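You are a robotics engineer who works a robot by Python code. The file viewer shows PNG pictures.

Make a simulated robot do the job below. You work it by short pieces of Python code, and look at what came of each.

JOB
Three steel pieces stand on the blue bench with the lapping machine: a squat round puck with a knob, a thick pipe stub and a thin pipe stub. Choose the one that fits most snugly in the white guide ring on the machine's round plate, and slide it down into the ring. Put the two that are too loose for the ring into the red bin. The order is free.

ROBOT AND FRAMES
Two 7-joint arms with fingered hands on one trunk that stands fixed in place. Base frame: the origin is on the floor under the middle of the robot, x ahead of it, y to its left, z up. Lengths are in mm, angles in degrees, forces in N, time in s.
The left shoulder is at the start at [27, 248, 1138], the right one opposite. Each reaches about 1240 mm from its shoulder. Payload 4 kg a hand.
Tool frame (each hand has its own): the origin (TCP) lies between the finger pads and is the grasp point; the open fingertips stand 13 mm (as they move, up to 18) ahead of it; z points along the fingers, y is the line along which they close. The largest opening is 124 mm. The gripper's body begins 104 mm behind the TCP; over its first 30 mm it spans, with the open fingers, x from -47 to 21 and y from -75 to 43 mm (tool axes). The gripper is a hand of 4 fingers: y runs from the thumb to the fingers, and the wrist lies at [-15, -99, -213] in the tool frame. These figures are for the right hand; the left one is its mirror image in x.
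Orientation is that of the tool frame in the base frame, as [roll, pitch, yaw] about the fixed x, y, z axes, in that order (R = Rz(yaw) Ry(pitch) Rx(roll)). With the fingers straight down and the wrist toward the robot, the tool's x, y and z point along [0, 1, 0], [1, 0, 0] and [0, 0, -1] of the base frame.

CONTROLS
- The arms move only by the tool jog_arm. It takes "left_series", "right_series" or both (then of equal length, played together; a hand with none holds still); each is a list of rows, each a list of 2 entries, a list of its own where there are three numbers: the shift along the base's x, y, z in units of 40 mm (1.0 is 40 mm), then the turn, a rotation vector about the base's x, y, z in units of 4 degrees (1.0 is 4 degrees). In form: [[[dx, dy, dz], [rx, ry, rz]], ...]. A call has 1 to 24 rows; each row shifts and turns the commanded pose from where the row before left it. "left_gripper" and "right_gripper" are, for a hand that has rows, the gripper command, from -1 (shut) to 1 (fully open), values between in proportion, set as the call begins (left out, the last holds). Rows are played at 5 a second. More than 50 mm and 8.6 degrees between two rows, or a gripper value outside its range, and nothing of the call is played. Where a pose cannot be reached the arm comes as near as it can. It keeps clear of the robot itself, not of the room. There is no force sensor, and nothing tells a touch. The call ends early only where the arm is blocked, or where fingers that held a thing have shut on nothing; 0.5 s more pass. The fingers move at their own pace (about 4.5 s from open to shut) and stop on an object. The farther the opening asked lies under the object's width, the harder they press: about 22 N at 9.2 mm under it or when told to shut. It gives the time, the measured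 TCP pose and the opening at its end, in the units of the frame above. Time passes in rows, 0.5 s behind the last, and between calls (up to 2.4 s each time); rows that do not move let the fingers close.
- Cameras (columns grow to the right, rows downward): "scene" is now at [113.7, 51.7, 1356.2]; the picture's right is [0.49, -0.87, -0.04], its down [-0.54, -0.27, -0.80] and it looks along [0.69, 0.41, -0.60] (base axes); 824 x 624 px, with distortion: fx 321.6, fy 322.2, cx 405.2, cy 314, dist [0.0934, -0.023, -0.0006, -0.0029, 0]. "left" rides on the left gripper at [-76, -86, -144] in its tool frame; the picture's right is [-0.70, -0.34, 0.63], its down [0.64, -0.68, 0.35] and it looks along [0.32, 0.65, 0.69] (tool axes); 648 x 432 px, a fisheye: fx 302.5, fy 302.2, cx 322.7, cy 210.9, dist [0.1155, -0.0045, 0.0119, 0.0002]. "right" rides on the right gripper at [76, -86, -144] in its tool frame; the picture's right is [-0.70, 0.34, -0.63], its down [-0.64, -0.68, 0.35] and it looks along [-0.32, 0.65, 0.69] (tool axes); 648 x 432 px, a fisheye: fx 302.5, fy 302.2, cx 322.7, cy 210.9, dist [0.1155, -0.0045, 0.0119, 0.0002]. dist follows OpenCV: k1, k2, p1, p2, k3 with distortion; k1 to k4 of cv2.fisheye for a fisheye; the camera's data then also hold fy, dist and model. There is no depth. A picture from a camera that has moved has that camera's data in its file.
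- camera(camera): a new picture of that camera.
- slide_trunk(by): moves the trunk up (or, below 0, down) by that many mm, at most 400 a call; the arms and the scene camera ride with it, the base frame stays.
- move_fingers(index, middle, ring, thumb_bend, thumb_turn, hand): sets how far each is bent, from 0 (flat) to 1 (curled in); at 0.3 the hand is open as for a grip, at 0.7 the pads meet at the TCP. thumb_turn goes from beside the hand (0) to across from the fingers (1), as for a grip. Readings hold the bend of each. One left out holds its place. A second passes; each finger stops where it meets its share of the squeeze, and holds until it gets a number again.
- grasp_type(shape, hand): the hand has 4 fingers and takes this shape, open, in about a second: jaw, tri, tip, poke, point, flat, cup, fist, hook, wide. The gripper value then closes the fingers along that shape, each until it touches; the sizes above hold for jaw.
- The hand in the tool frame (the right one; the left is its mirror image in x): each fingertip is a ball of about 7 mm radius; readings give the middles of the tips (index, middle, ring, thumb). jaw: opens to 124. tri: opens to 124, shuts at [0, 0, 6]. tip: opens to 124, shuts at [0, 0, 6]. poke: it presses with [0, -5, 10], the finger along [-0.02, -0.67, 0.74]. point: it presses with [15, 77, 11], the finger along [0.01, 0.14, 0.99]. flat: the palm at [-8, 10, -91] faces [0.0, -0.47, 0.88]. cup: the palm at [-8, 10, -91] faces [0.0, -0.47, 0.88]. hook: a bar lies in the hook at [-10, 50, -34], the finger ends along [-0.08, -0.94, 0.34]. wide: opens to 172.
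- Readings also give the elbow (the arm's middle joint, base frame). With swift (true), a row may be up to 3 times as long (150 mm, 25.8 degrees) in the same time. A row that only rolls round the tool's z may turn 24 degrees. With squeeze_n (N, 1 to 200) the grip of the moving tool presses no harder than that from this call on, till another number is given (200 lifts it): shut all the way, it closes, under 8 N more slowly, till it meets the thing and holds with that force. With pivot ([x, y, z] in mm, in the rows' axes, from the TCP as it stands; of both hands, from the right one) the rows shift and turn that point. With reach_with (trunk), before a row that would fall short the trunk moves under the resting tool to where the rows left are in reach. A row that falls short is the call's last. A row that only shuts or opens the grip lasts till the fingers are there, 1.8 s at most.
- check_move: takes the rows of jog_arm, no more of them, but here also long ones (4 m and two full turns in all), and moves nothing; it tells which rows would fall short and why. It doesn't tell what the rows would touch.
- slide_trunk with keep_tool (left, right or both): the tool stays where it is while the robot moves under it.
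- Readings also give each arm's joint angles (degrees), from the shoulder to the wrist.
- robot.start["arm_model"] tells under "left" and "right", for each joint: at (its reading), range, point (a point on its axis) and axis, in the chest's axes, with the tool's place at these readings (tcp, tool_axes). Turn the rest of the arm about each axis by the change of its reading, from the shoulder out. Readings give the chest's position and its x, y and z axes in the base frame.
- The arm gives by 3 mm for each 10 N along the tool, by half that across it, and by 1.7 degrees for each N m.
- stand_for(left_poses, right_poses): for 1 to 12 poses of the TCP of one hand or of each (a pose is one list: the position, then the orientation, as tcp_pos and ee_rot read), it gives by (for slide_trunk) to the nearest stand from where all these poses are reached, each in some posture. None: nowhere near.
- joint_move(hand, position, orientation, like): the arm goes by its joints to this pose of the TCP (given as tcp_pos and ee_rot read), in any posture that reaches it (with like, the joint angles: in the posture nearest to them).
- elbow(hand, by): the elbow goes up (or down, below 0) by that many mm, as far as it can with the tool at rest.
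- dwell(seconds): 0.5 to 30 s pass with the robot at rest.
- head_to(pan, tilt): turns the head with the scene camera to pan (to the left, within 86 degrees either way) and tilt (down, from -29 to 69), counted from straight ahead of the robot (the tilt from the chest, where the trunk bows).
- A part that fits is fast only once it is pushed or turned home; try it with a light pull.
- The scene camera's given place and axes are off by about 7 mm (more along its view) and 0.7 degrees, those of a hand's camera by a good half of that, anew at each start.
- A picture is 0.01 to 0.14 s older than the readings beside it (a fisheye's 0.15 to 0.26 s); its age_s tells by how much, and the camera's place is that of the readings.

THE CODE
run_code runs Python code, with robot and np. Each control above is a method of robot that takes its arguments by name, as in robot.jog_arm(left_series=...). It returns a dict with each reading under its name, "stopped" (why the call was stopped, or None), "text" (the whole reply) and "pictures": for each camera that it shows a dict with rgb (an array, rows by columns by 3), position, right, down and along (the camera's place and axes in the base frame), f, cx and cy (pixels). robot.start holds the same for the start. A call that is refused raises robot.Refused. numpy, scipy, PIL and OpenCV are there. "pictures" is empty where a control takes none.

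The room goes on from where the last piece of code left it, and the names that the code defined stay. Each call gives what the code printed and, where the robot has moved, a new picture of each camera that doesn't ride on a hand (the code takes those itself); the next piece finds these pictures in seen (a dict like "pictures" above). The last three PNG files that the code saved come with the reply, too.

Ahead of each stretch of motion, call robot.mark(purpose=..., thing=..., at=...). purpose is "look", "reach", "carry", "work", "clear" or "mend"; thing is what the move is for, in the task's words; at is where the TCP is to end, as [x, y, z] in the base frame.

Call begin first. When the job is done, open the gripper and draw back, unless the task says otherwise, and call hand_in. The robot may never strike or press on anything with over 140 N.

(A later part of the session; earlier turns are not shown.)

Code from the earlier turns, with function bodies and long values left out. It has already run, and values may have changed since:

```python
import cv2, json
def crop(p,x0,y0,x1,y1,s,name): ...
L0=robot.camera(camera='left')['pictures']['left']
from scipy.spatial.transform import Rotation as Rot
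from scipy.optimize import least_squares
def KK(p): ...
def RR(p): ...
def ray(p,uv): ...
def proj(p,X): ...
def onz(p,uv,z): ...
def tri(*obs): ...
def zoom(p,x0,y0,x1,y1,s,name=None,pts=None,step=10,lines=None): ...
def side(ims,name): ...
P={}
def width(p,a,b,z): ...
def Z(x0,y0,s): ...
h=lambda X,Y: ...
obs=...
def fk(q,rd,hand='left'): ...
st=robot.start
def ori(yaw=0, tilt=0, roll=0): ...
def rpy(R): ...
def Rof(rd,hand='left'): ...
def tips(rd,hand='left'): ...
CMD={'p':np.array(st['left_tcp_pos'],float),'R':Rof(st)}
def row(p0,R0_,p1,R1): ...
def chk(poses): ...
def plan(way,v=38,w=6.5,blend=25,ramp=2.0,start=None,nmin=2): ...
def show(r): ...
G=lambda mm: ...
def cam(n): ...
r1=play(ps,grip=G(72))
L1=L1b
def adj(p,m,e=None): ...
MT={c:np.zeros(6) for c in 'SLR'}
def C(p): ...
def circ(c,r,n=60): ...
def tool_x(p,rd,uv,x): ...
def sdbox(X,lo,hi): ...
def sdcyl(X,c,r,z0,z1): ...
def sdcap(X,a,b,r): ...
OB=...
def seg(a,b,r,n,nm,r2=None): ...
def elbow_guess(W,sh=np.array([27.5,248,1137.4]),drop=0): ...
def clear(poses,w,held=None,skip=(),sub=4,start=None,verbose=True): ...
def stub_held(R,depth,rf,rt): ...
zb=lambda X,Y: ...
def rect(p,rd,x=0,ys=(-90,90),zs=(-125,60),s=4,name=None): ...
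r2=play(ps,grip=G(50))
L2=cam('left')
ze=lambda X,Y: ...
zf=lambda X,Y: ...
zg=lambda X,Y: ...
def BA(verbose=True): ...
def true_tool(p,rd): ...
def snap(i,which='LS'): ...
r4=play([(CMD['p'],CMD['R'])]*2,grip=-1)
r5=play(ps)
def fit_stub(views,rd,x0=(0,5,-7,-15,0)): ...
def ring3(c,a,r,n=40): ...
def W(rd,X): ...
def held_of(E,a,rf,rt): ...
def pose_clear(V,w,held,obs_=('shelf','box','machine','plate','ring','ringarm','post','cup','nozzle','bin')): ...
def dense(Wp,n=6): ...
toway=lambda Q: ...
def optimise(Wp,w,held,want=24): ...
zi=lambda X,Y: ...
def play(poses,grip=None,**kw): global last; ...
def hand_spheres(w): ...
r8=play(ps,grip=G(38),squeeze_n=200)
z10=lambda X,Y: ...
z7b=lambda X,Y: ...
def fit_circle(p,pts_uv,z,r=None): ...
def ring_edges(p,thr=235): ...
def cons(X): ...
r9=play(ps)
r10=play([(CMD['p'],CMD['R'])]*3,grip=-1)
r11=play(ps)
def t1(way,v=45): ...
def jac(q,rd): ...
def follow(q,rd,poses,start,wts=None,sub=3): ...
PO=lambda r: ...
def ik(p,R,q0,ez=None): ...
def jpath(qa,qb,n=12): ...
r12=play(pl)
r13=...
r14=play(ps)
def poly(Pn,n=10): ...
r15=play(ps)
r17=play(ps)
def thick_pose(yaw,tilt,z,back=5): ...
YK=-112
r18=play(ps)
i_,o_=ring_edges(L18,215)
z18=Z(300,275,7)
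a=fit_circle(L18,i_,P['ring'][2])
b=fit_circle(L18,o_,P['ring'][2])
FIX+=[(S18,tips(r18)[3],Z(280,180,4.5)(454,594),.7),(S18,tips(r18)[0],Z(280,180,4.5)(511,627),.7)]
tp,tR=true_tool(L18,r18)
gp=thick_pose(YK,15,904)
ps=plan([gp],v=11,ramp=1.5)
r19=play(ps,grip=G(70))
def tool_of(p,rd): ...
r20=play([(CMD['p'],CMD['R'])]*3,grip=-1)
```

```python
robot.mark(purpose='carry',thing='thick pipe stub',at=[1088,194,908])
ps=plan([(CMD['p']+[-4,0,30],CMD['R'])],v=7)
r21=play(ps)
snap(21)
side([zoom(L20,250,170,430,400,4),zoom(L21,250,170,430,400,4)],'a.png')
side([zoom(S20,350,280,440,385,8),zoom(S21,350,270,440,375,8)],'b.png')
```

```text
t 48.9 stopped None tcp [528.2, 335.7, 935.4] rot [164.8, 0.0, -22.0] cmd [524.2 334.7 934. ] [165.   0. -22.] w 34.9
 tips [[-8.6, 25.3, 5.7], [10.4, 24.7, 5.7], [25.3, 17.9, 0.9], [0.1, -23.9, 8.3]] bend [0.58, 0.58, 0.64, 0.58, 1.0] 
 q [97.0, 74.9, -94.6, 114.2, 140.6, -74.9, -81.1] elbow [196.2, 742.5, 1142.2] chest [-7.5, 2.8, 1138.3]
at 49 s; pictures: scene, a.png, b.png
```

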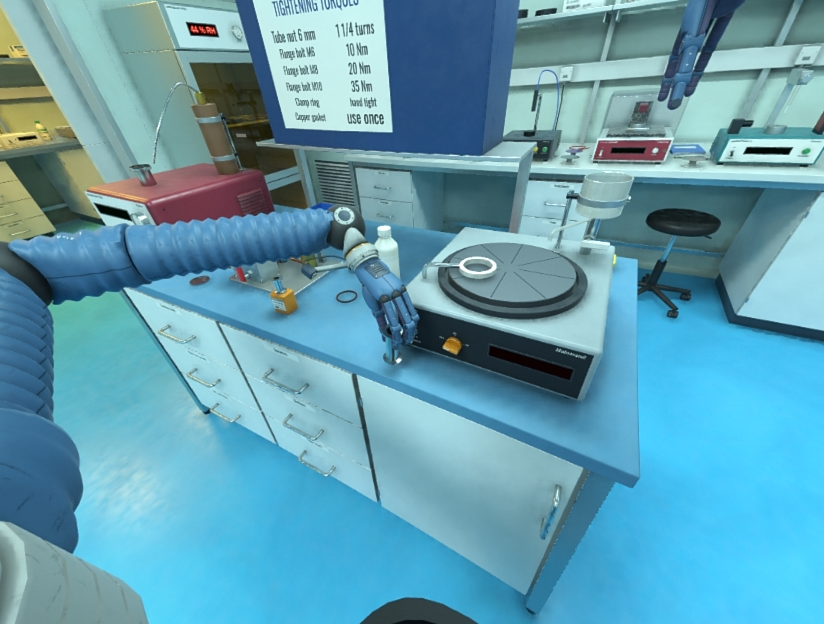

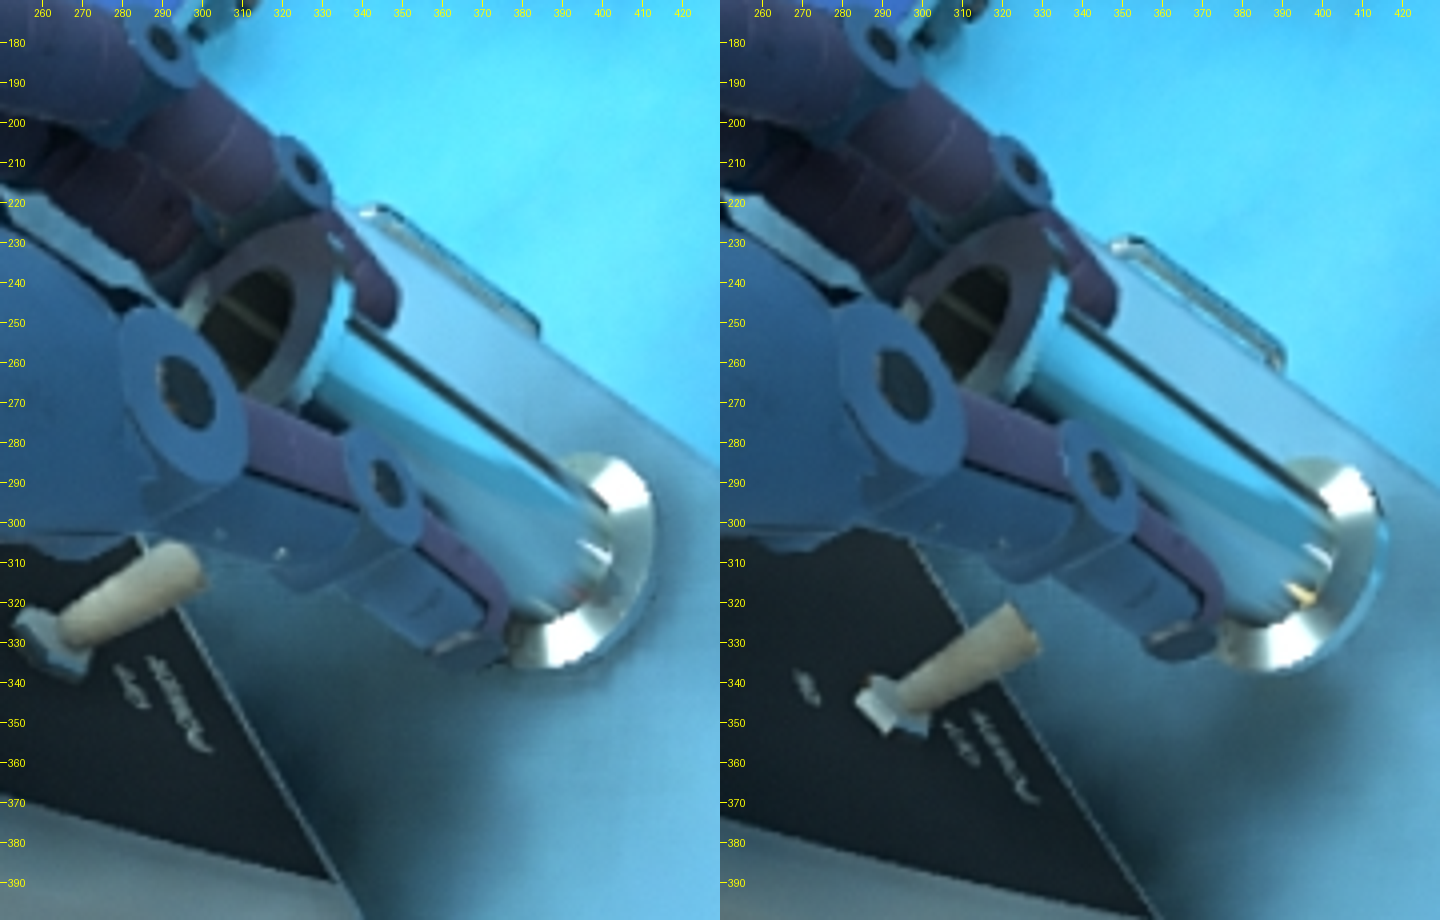

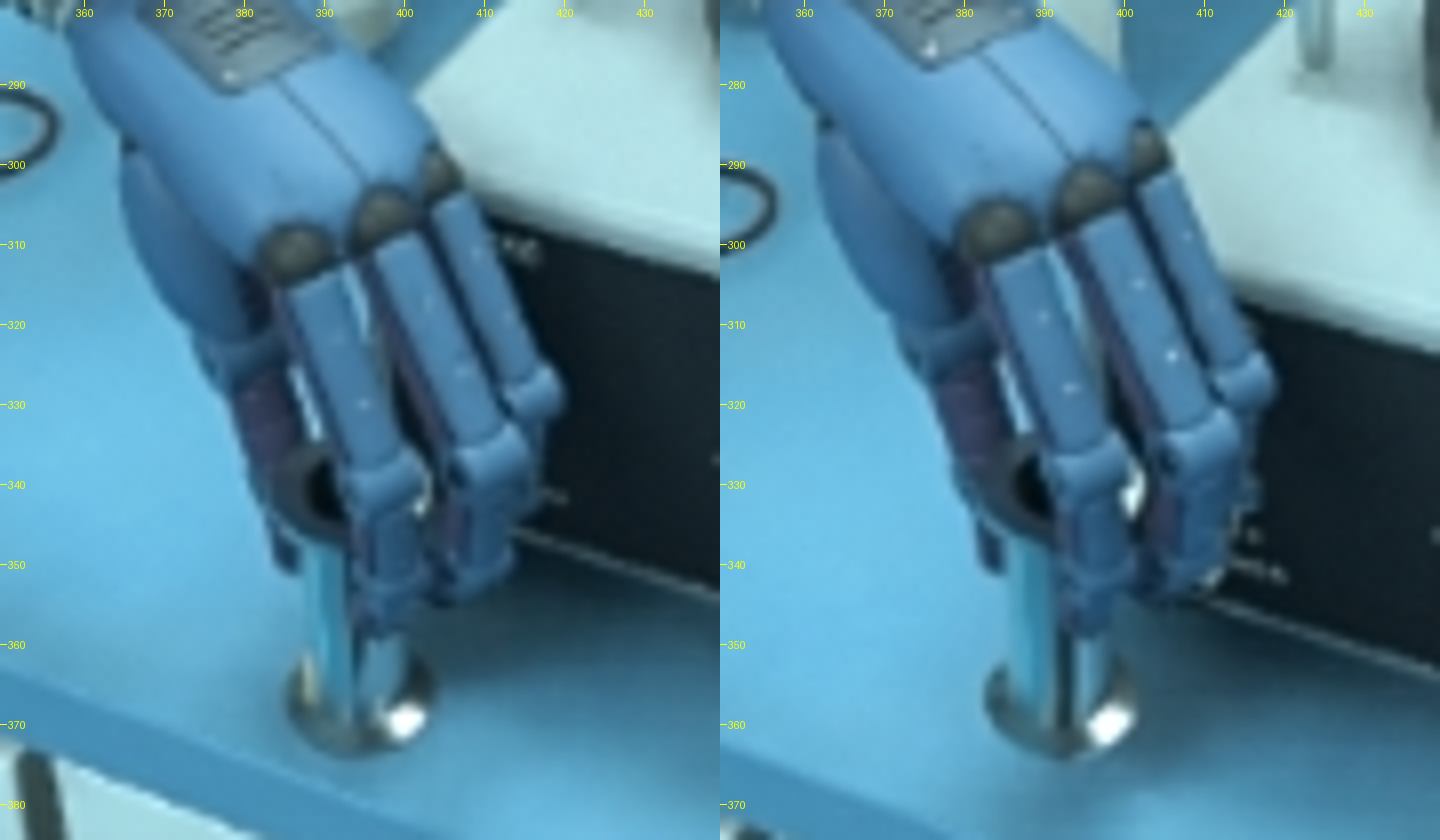

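```python
def blend(a,b):
    A=a['rgb'].astype(float).mean(2);B=b['rgb'].astype(float).mean(2);return np.clip(np.dstack([A,B,B])*1.3,0,255).astype(np.uint8)
zoom(blend(L20,L21),260,170,425,345,6,'a.png')
side([zoom(L20,270,190,360,300,8),zoom(L21,270,190,360,300,8)],'b.png')
zoom(blend(L4,L5),260,170,425,345,6,'c.png')
def track(a,b,x,y,r=7):
    A=cv2.resize(a['rgb'][y-r:y+r+1,x-r:x+r+1],None,fx=8,fy=8,interpolation=cv2.INTER_CUBIC);B=cv2.resize(b['rgb'][y-r-6:y+r+7,x-r-6:x+r+7],None,fx=8,fy=8,interpolation=cv2.INTER_CUBIC)
    m=cv2.matchTemplate(B,A,cv2.TM_CCOEFF_NORMED);_,v,_,l=cv2.minMaxLoc(m);return np.round(np.array(l)/8-6,2).tolist(),round(v,2)
for n_,xy in dict(iPIP=(291,180),iDIP=(326,211),itip=(344,245),tMCP=(296,268),tIP=(347,289),hole=(316,243),bot=(403,290),bot2=(390,330)).items(): print(n_,track(L20,L21,*xy))
for n_,xy in dict(iPIP=(291,182),iDIP=(327,214),itip=(344,245),tMCP=(293,260),tIP=(341,280),hole=(329,262),bot=(410,300),bot2=(392,322)).items(): print('thin',n_,track(L4,L5,*xy))
```

```text
iPIP ([0.88, 1.38], 0.88)
iDIP ([-0.12, 0.12], 0.99)
itip ([-0.38, -0.75], 0.96)
tMCP ([-0.75, -1.88], 0.98)
tIP ([-1.0, -2.38], 0.98)
hole ([-0.75, -1.12], 0.97)
bot ([1.62, 1.62], 0.91)
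bot2 ([-0.12, 1.0], 0.97)
thin iPIP ([0.0, 0.62], 0.94)
thin iDIP ([-0.12, 0.25], 0.99)
thin itip ([-0.12, 0.25], 0.99)
thin tMCP ([-0.12, -0.25], 0.99)
thin tIP ([0.0, 0.12], 0.9)
thin hole ([0.25, 0.25], 0.97)
thin bot ([2.38, 1.0], 0.96)
thin bot2 ([2.62, 0.88], 0.86)
at 49 s; pictures: a.png, b.png, c.png
```

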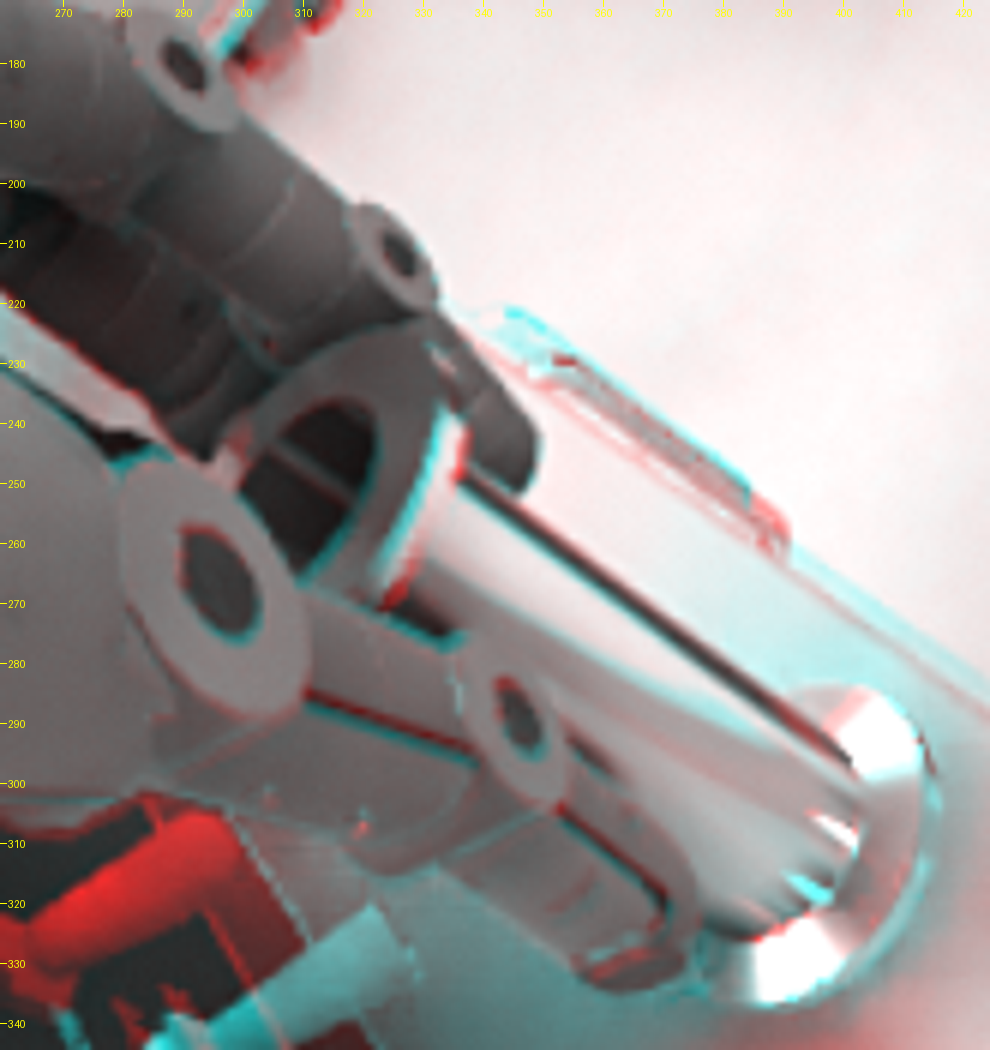

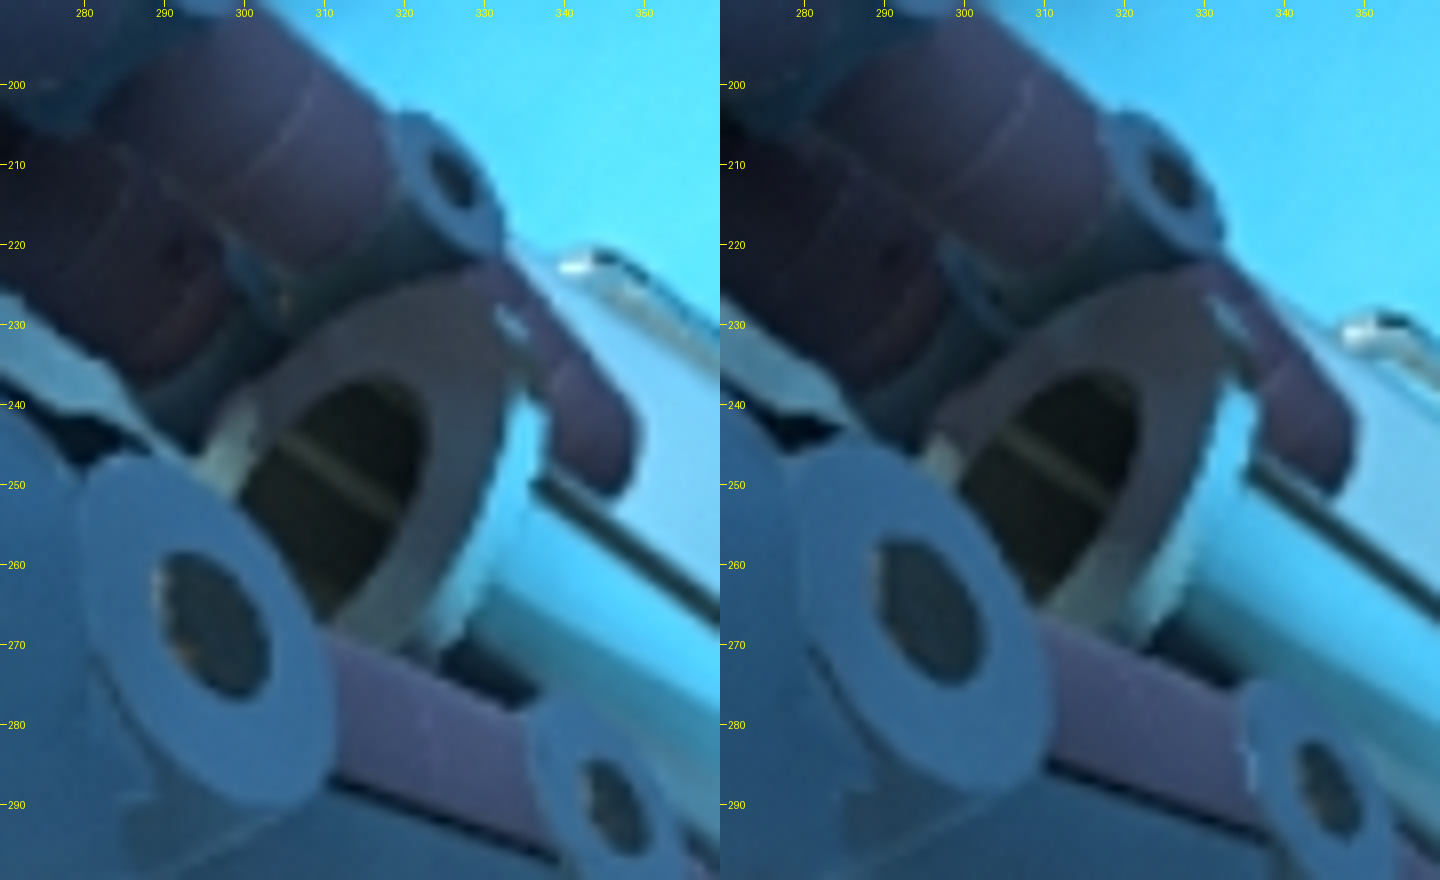

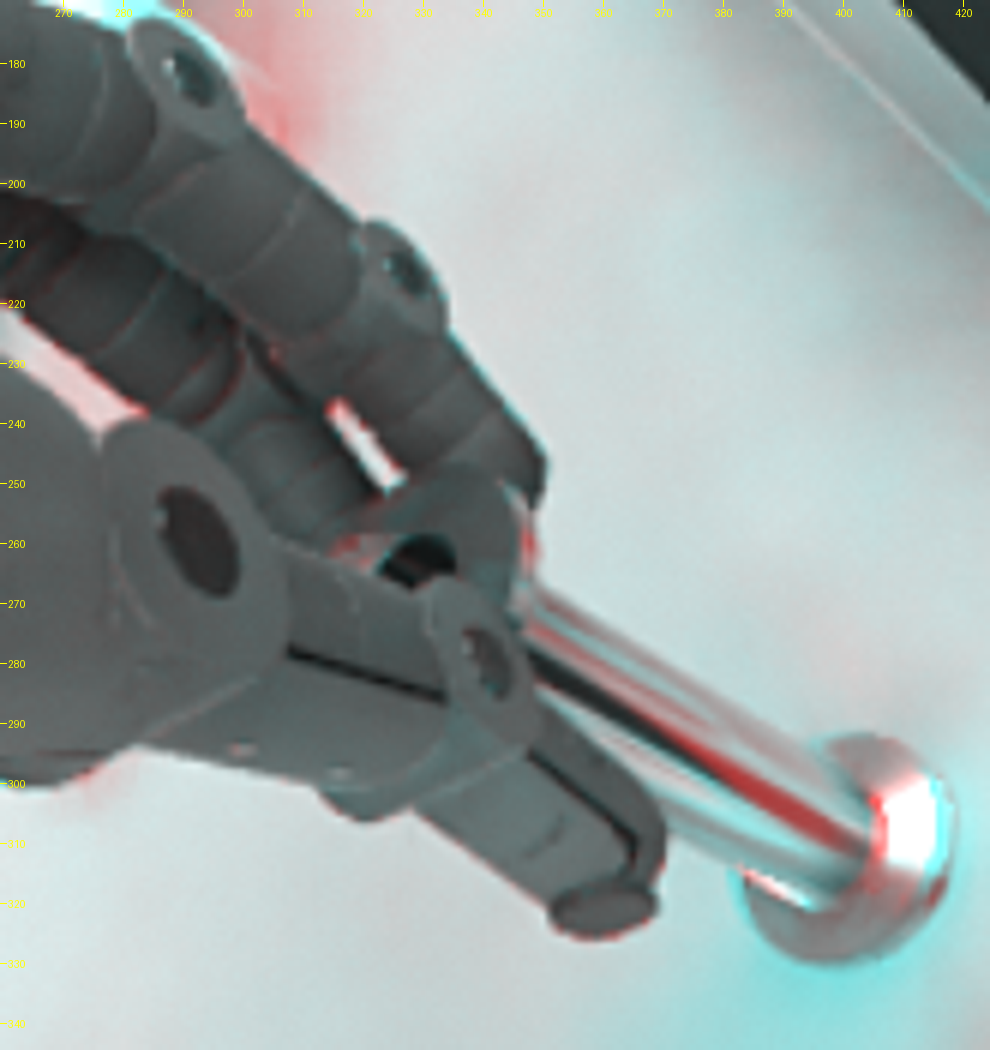

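```python
def toolcam(p,rd):
    q=dict(p);R=Rof(rd);q['position']=np.array([-75.6,-86.3,-143.9])
    M=np.array([[-0.70,-0.34,0.63],[0.64,-0.68,0.35],[0.32,0.65,0.69]]);q['right'],q['down'],q['along']=MTOOL
    return adj(q,MT['L'])
Ms=[RR(p)@Rof(r) for p,r in [(L0,st),(L1,r1),(L2,r2),(L4,r4),(L5,r5),(L8,r8),(L9,r9),(L10,r10),(L11,r11),(L12,r12),(L13,r13),(L14,r14),(L15,r15),(L17,r17),(L18,r18),(L19,r19),(L20,r20),(L21,r21)]]
Ts=np.array([(p['position']-r['left_tcp_pos'])@Rof(r) for p,r in [(L0,st),(L1,r1),(L2,r2),(L4,r4),(L5,r5),(L8,r8),(L9,r9),(L10,r10),(L11,r11),(L12,r12),(L13,r13),(L14,r14),(L15,r15),(L17,r17),(L18,r18),(L19,r19),(L20,r20),(L21,r21)]])
print(Ts,Ts.mean(0))
MTOOL=Rot.from_matrix(Ms).mean().as_matrix();TC=toolcam(L21,r21)
def dist_to_curve(uv,cv): return np.array([np.min(np.linalg.norm(cv-u,axis=1)) for u in np.atleast_2d(uv)])
def signed(uv,cv): c=cv.astype(np.float32).reshape(-1,1,2);return np.array([cv2.pointPolygonTest(c,(float(u[0]),float(u[1])),True) for u in uv])
side([zoom(L21,290,215,345,280,12),zoom(L21,365,275,425,345,12)],'a.png')
side([zoom(S21,375,315,410,370,16)],'b.png')
print('hole r',fit_circle(L18,[z18(597,290),z18(779,255),z18(705,171),z18(670,380),z18(625,205),z18(750,340)],P['thick_top'][2]))
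```

```text
[[ -75.5  -86.  -143.1]
 [ -75.4  -86.3 -144.2]
 [ -75.2  -86.7 -144. ]
 [ -75.4  -86.6 -144.2]
 [ -76.   -87.3 -144.3]
 [ -76.6  -87.4 -143.5]
 [ -76.8  -87.6 -144.2]
 [ -75.5  -86.2 -145.4]
 [ -77.9  -86.3 -142.9]
 [ -77.2  -87.3 -142.9]
 [ -74.4  -87.1 -144.1]
 [ -75.3  -88.6 -144.6]
 [ -74.8  -87.  -144.2]
 [ -75.8  -86.7 -143.7]
 [ -78.4  -85.5 -144.2]
 [ -78.2  -86.  -144.5]
 [ -77.5  -85.5 -144.8]
 [ -77.9  -84.2 -143.5]] [ -76.3  -86.6 -144. ]
hole r (array([526.2, 329.6, 930.9]), np.float64(11.822350779817977), np.float64(0.29814784912069386))
at 49 s; pictures: a.png, b.png
```

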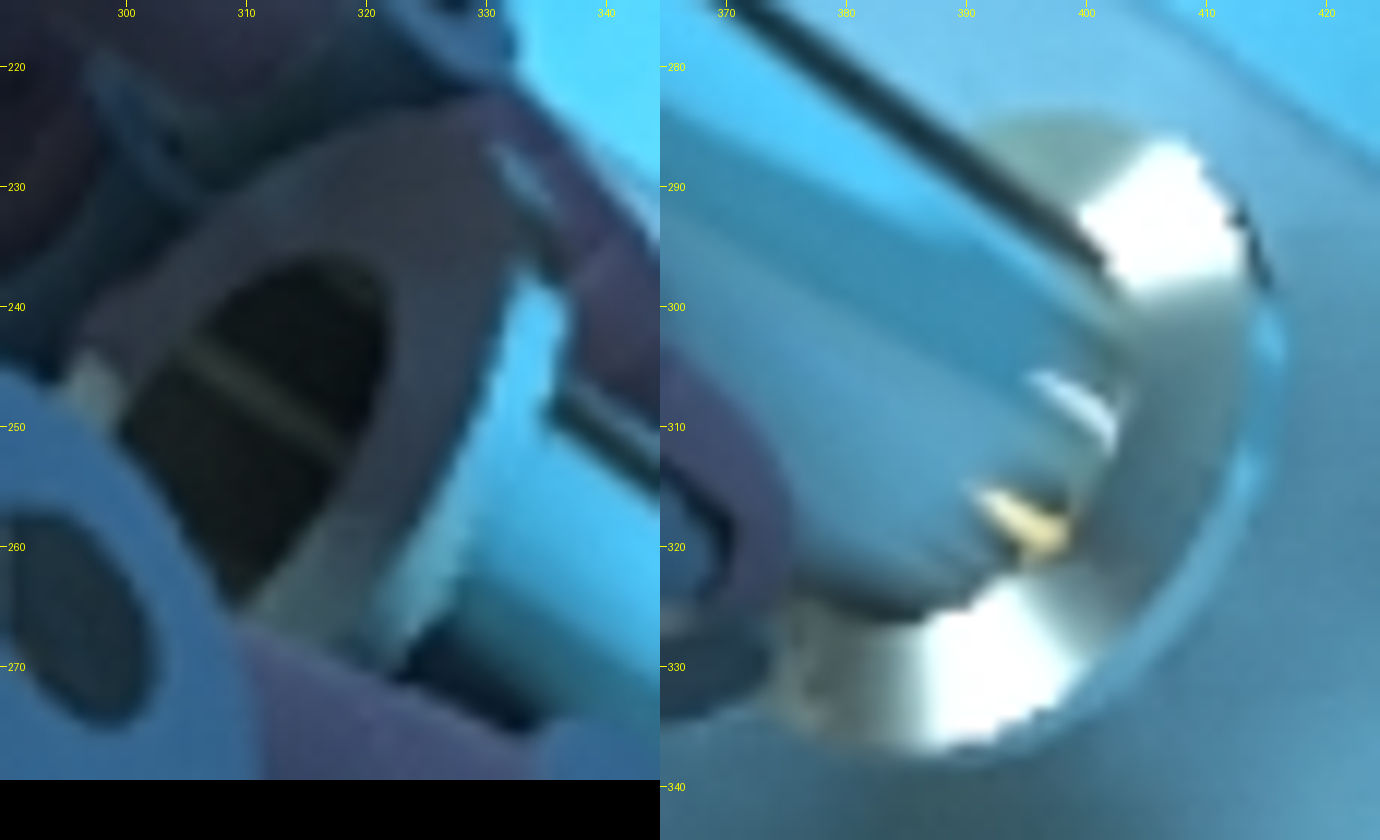

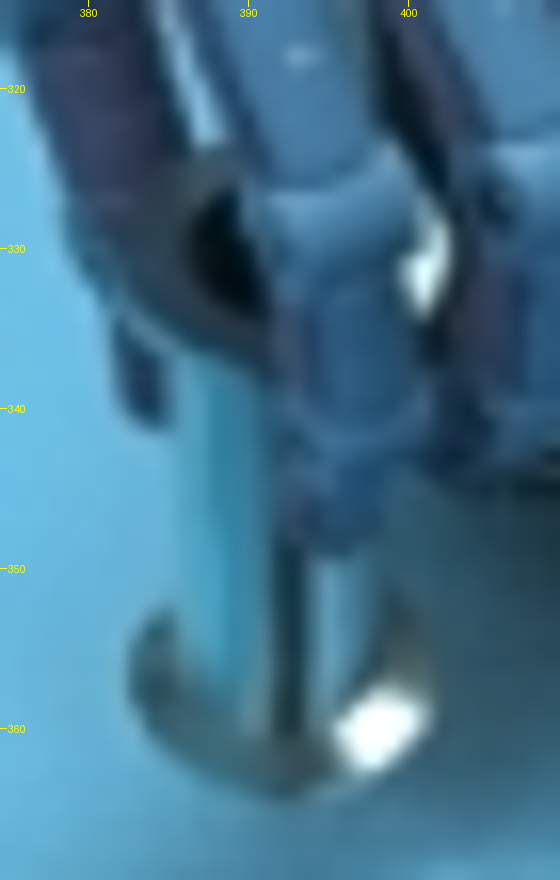

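```python
zA=Z(290,215,12);zB=lambda X,Y:Z(365,275,12)(X-660,Y);zC=Z(375,315,16)
hole=[zA(*u) for u in [(120,430),(170,350),(240,283),(320,251),(375,275),(391,340),(372,430),(330,510),(255,595)]]
top=[zA(*u) for u in [(80,320),(200,205),(320,130),(420,102),(515,250),(490,360),(440,480),(375,595)]]
bot=[zB(*u) for u in [(1285,400),(1260,510),(1190,625),(1090,715),(960,765),(1270,280)]]
bot3=[zB(*u) for u in [(975,125),(1050,107),(1130,120),(780,705),(850,745)]]
TCt=dict(TC);TCt['position']=TC['position']+[-.7,-.3,-.1]
t21=tool_of(L21,r21);R21=Rof(r21)
def ends(x):
    a=np.array([np.tan(np.radians(x[4])),np.tan(np.radians(x[3])),1]);a/=np.linalg.norm(a);return np.array([x[:3],x[:3]+80.5*a]),a
def f(x):
    E,a=ends(x);r=np.r_[signed(hole,proj(TCt,ring3(E[0],a,11.8,120))),signed(top,proj(TCt,ring3(E[0],a,20,120))),signed(bot,proj(TCt,ring3(E[1],a,20,120))),signed(bot3,proj(TCt,ring3(E[1]-3*a,a,20,120)))]
    u=proj(C(S21),np.array([E[0],E[1]-1.5*a])@R21.T+t21)-[zC(285,262),zC(282,688)]
    return np.r_[r,u.mean(0)*.7,(u[1]-u[0])*1.5]
s=least_squares(f,[0,11,-23,-22,0.],diff_step=None,x_scale=1,jac=lambda x:np.array([(f(x+d*.05)-f(x-d*.05))/.1 for d in np.eye(5)]).T);print(s.x,np.round(s.fun,1))
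Ek,ak=ends(s.x);print(Ek)
for n_,t_ in zip(['index','middle','ring','thumb'],r21['left_fingertips']):
    d=np.array(t_)-Ek[0];print(n_,'axial',round(d@ak,1),'radial',round(np.linalg.norm(d-(d@ak)*ak),1))
Hk=held_of(Ek,ak,20,20)
```

```text
[ -2.   14.1 -23.1 -21.7   0.1] [ 0.9  0.2  0.   0.3  0.3 -0.2 -0.7 -0.7 -0.2 -1.7 -0.8 -0.2 -0.4  0.2
  0.4  0.3 -0.2  0.  -0.4 -0.3 -0.2 -0.1  0.7  0.1 -0.1  0.1  0.6 -0.1
 -0.7 -0.3  0.8  0.9]
[[ -2.   14.1 -23.1]
 [ -1.9 -15.7  51.7]]
index axial 22.6 radial 22.1
middle axial 22.9 radial 24.0
ring axial 21.0 radial 30.0
thumb axial 43.3 radial 23.8
at 49 s; pictures: none, as the robot has not moved
```

```python
rd=r21;CMD['p']=np.array([526.5,335.7,935.5]);c0=CMD['p'].copy()
OB.pop('thick');OB['thin']=lambda X:sdcap(X,(1066,236,868),(1067,290,868),15)
OB['shelf']=lambda X:sdbox(X,[1042,244,1149],[1245,1200,1165])
Qk=optimise([[850,262,1105,-28,24,0],[985,205,1082,-15,35,0],[1035,194,1042,-14,35,0],[1066,194,1005,-15,27,0],[1080,194,965,-16,19,0],[1080,194,909,-16,17,0]],37,Hk,want=20)
way=[(c0+[-3,2,70],ori(YK,15)),([530,338,1072],ori(-102,15)),([620,335,1100],ori(-82,17)),([735,305,1108],ori(-55,20))]+toway(Qk[:2])
ps=plan(way,v=36,w=7.6,blend=20);print(len(ps));_=clear(ps,37,Hk)
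pb=plan(toway(Qk[2:]),start=way[-1],v=26,blend=14);print(len(pb));_=clear(pb,37,Hk,start=way[-1]);_=clear(pb[-1:],58,start=pb[-1])
o=follow(rd['left_joint angles'],rd,ps+pb,PO(rd));[print(q,e) for q,e in o[::5]+o[-1:]]
print(chk(ps)['text'])
```

```text
[[ 850.   262.  1105.   -28.    24.     0. ]
 [ 986.7  200.5 1086.2  -14.3   36.3    0.3]
 [1033.   195.3 1044.5  -13.4   36.2    0.5]
 [1064.7  194.6 1003.2  -14.5   27.6    0.1]
 [1093.8  195.2  971.3  -15.7   18.4   -0.2]
 [1080.   194.   909.   -16.    17.     0. ]]
[19.7 88.  13.3 18.3 41.6 20.3 23.8 45.3 46.9 18.9]
20
{'switch': (18.9, 'held', 0), 'ringarm': (20.2, 'held', 7), 'shelf': (31.7, 'fing', 19), 'ring': (31.8, 'held', 11), 'plate': (32.2, 'held', 16), 'machine': (33.7, 'fing', 0)} reach 766
11
{'bin': (6.9, 'held', 10), 'thin': (11.8, 'held', 9), 'machine': (13.3, 'thumb', 10), 'plate': (18.3, 'cam', 10), 'shelf': (19.4, 'palm', 3), 'post': (23.8, 'cam', 9), 'ringarm': (34.7, 'forearm', 10), 'cup': (45.2, 'cam', 6), 'nozzle': (48.0, 'cam', 3), 'ring': (50.5, 'forearm', 10)} reach 913
{'bin': (2.3, 'fing', 0), 'machine': (11.7, 'thumb', 0), 'plate': (18.3, 'cam', 0), 'thin': (20.8, 'thumb', 0), 'post': (23.8, 'cam', 0), 'ringarm': (34.7, 'forearm', 0), 'ring': (50.5, 'forearm', 0), 'cup': (57.3, 'cam', 0)} reach 907
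[ 97.5  75.1 -94.2 114.4 141.1 -75.5 -80.5] [ 196.7  740.  1143.2]
[107.1  75.2 -89.2 111.7 142.  -70.6 -59.3] [ 191.8  740.3 1174. ]
[111.6  67.3 -95.1 105.5 119.8 -44.6 -24.6] [ 252.4  712.6 1202.6]
[ 114.8   52.6 -105.2   99.    64.3  -31.6   42.2] [ 353.7  638.7 1246.7]
[104.6  43.1 -97.7  89.   36.3 -34.7  65.5] [ 427.2  575.5 1202.2]
[ 104.7   32.3 -106.9   69.4   59.7  -27.4   48.5] [ 480.9  495.  1206.9]
[ 100.9   27.5 -109.5   60.4   77.3  -27.8   32. ] [ 503.7  455.9 1176.8]
[ 100.9   27.5 -109.5   60.4   77.3  -27.8   32. ] [ 503.7  455.9 1176.8]
every row is in reach
left fingertips at the last pose, as now bent (base frame): [[1007.0, 184.0, 1095.0], [1012.0, 202.0, 1095.0], [1007.0, 219.0, 1096.0], [973.0, 202.0, 1065.0]]
at 49 s; pictures: scene
```

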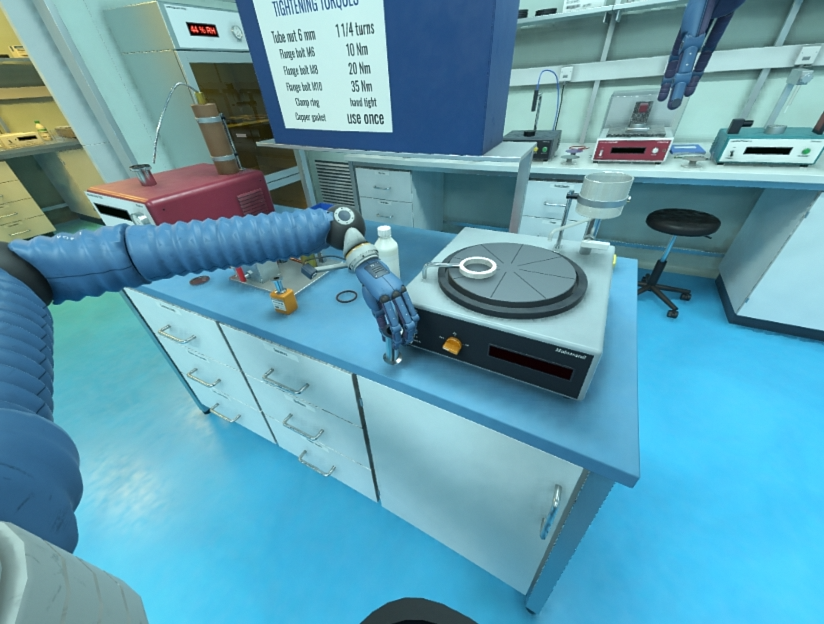

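```python
way=[(c0+[-1,3,70],ori(YK,15)),([532,340,1078],ori(-102,15)),([620,335,1108],ori(-82,17)),([735,305,1114],ori(-55,20))]+toway(Qk[:2])
ps=plan(way,v=34,w=7.2,blend=20);print(len(ps));_=clear(ps,37,Hk)
r22=play(ps)
snap(22,'LSR')
zoom(blend(L21,L22),260,170,425,345,4,'a.png')
zoom(L22,0,0,648,432,2,'b.png',step=50)
zoom(R22,0,0,324,300,3,'c.png',step=20)
for n_,xy in dict(iDIP=(326,211),tMCP=(296,268),tIP=(347,289),hole=(316,243)).items(): print(n_,track(L21,L22,*xy))
print(tool_of(L22,r22))
```

```text
21
{'switch': (18.9, 'held', 0), 'ringarm': (27.4, 'held', 8), 'shelf': (31.7, 'fing', 20), 'plate': (32.2, 'held', 17), 'machine': (33.6, 'fing', 0), 'ring': (36.7, 'held', 12)} reach 766
t 53.6 stopped None tcp [985.5, 200.8, 1085.8] rot [143.8, 0.0, 75.4] cmd [ 986.7  200.5 1086.2] [143.7  -0.3  75.7] w 34.3
 tips [[-8.6, 25.3, 5.7], [9.3, 24.8, 6.4], [25.3, 17.9, 0.9], [-1.2, -24.9, 8.7]] bend [0.58, 0.58, 0.64, 0.58, 1.0] 
 q [105.1, 43.8, -97.9, 90.0, 36.6, -34.7, 65.6] elbow [421.8, 583.8, 1203.4] chest [-7.3, 1.8, 1138.7]
iDIP ([0.5, 0.0], 0.85)
tMCP ([0.25, -1.12], 0.91)
tIP ([0.5, -1.38], 0.54)
hole ([0.5, -0.62], 0.94)
[ 984.7  200.3 1085.8]
at 54 s; pictures: scene, a.png, b.png, c.png
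```

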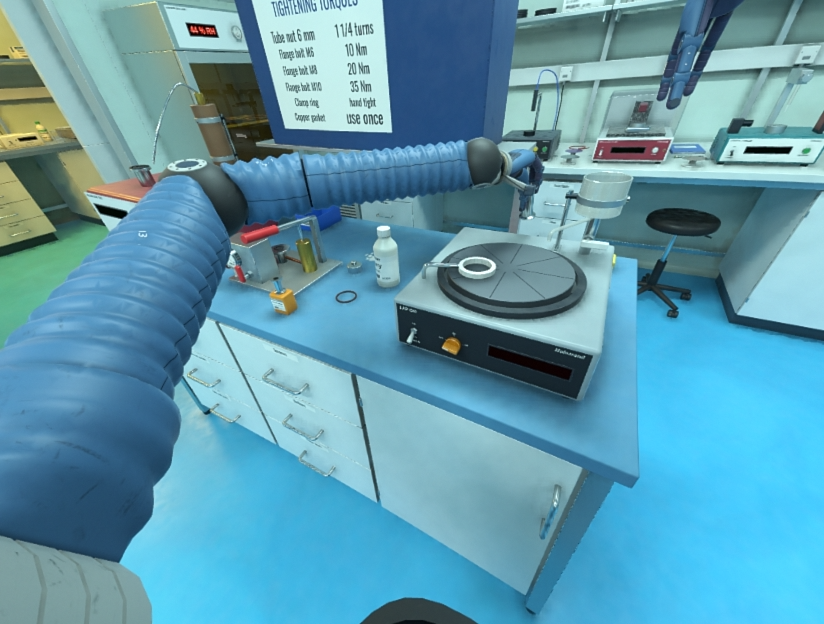

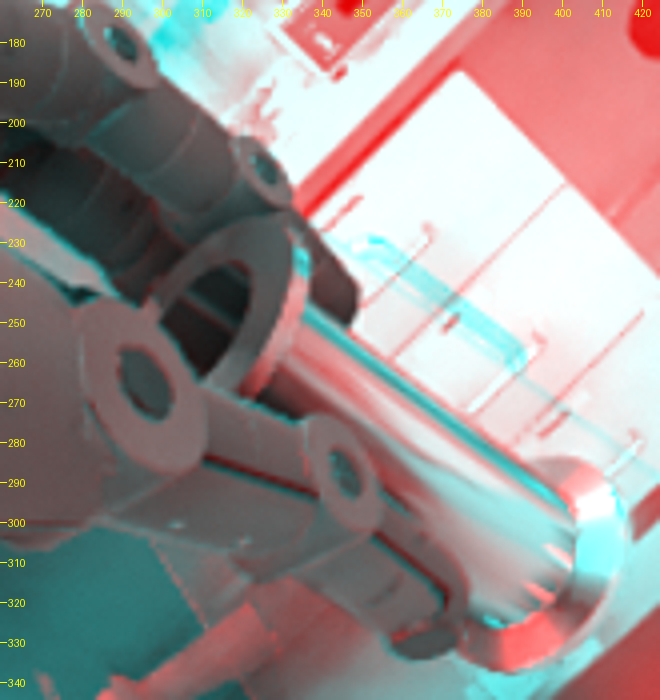

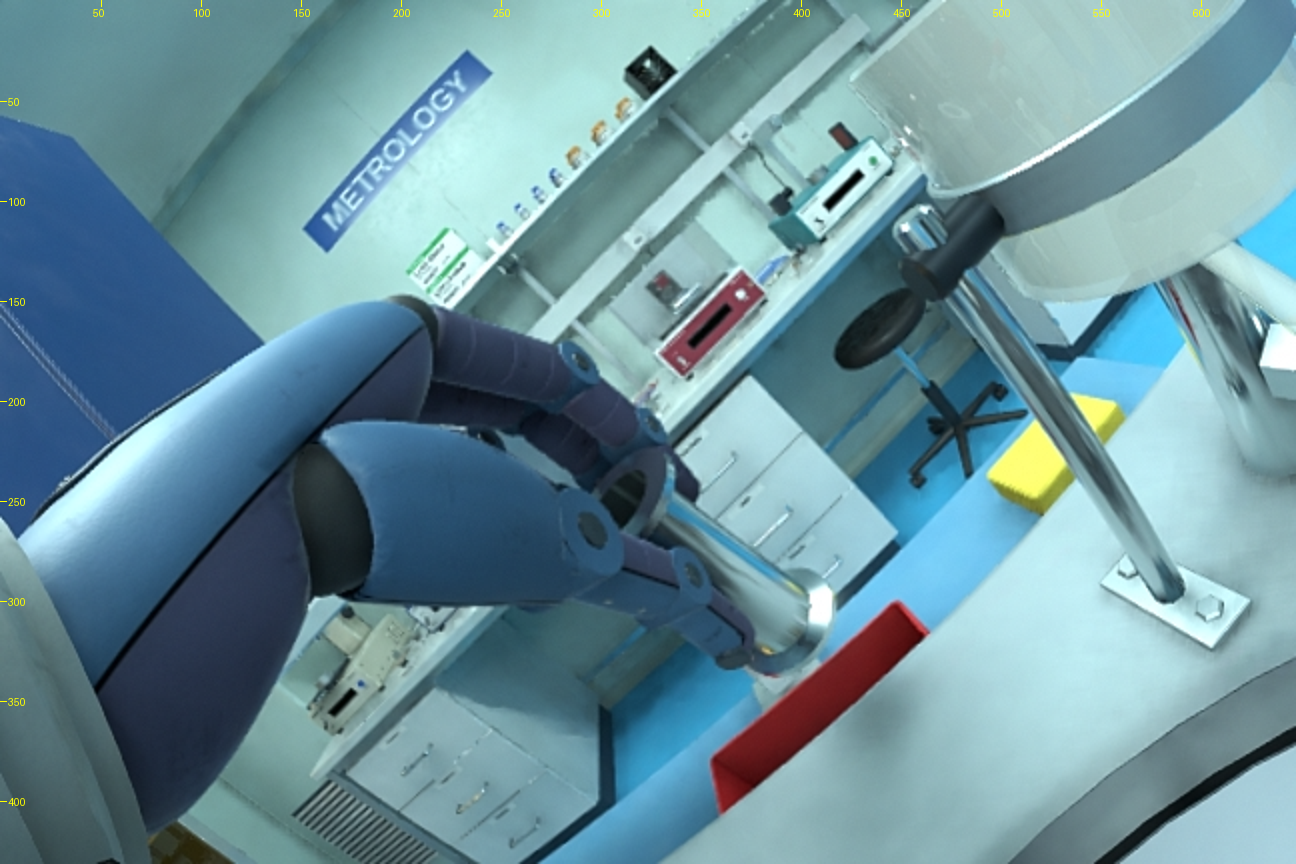

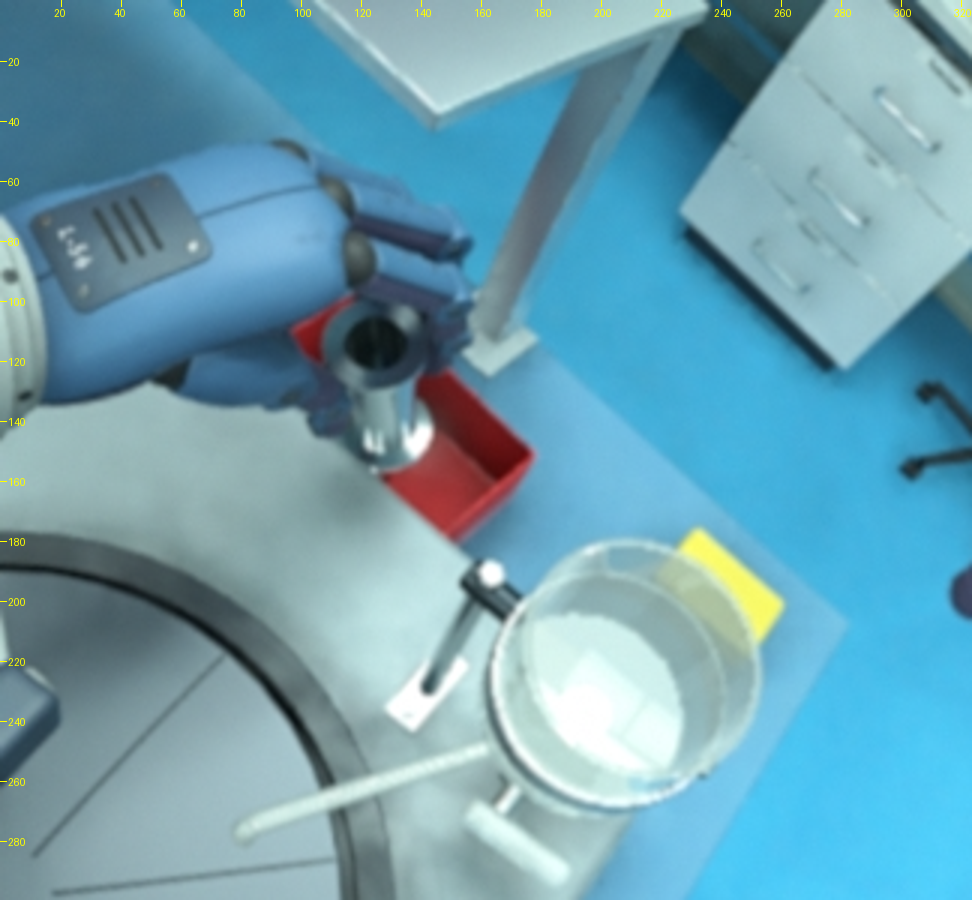

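```python
CMD['p']=np.array([985.6,200.6,1085.9])
Qk[4]=[1082,195,965,-15.7,19,0];Qk[5]=[1081,195,909,-16,17.5,0]
pb=plan(toway(Qk[2:]),v=25,blend=14,ramp=3);print(len(pb));_=clear(pb,36,Hk)
r23=play(pb)
snap(23,'LSR')
print(tool_of(L23,r23))
side([zoom(L23,230,100,500,380,2.8),zoom(R23,40,60,220,240,4)],'a.png')
zoom(S23,340,100,660,340,4,'c.png',step=20)
for n_,xy in dict(iDIP=(326,211),tMCP=(296,268),hole=(316,243)).items(): print(n_,track(L22,L23,*xy))
```

```text
12
{'bin': (7.9, 'held', 11), 'thin': (11.0, 'held', 10), 'machine': (13.3, 'thumb', 11), 'plate': (17.7, 'cam', 11), 'shelf': (19.4, 'palm', 4), 'post': (25.1, 'cam', 11), 'ringarm': (34.5, 'forearm', 11), 'cup': (44.9, 'cam', 8), 'nozzle': (48.5, 'cam', 4), 'ring': (50.4, 'forearm', 11)} reach 907
t 56.9 stopped None tcp [1082.3, 194.3, 908.9] rot [162.2, 0.1, 74.2] cmd [1081.  195.  909.] [162.5   0.   74. ] w 33.8
 tips [[-8.6, 25.3, 5.7], [9.3, 24.8, 6.4], [25.3, 17.9, 0.9], [-1.2, -24.9, 8.7]] bend [0.58, 0.58, 0.64, 0.58, 1.0] 
 q [101.0, 27.8, -109.8, 60.5, 76.2, -26.8, 33.1] elbow [501.1, 459.8, 1180.9] chest [-4.8, 1.0, 1138.2]
[1081.9  194.5  910.6]
iDIP ([-0.38, -0.5], 0.95)
tMCP ([-3.88, -3.25], 0.49)
hole ([-0.38, -6.0], 0.58)
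at 57 s; pictures: scene, a.png, c.png
```

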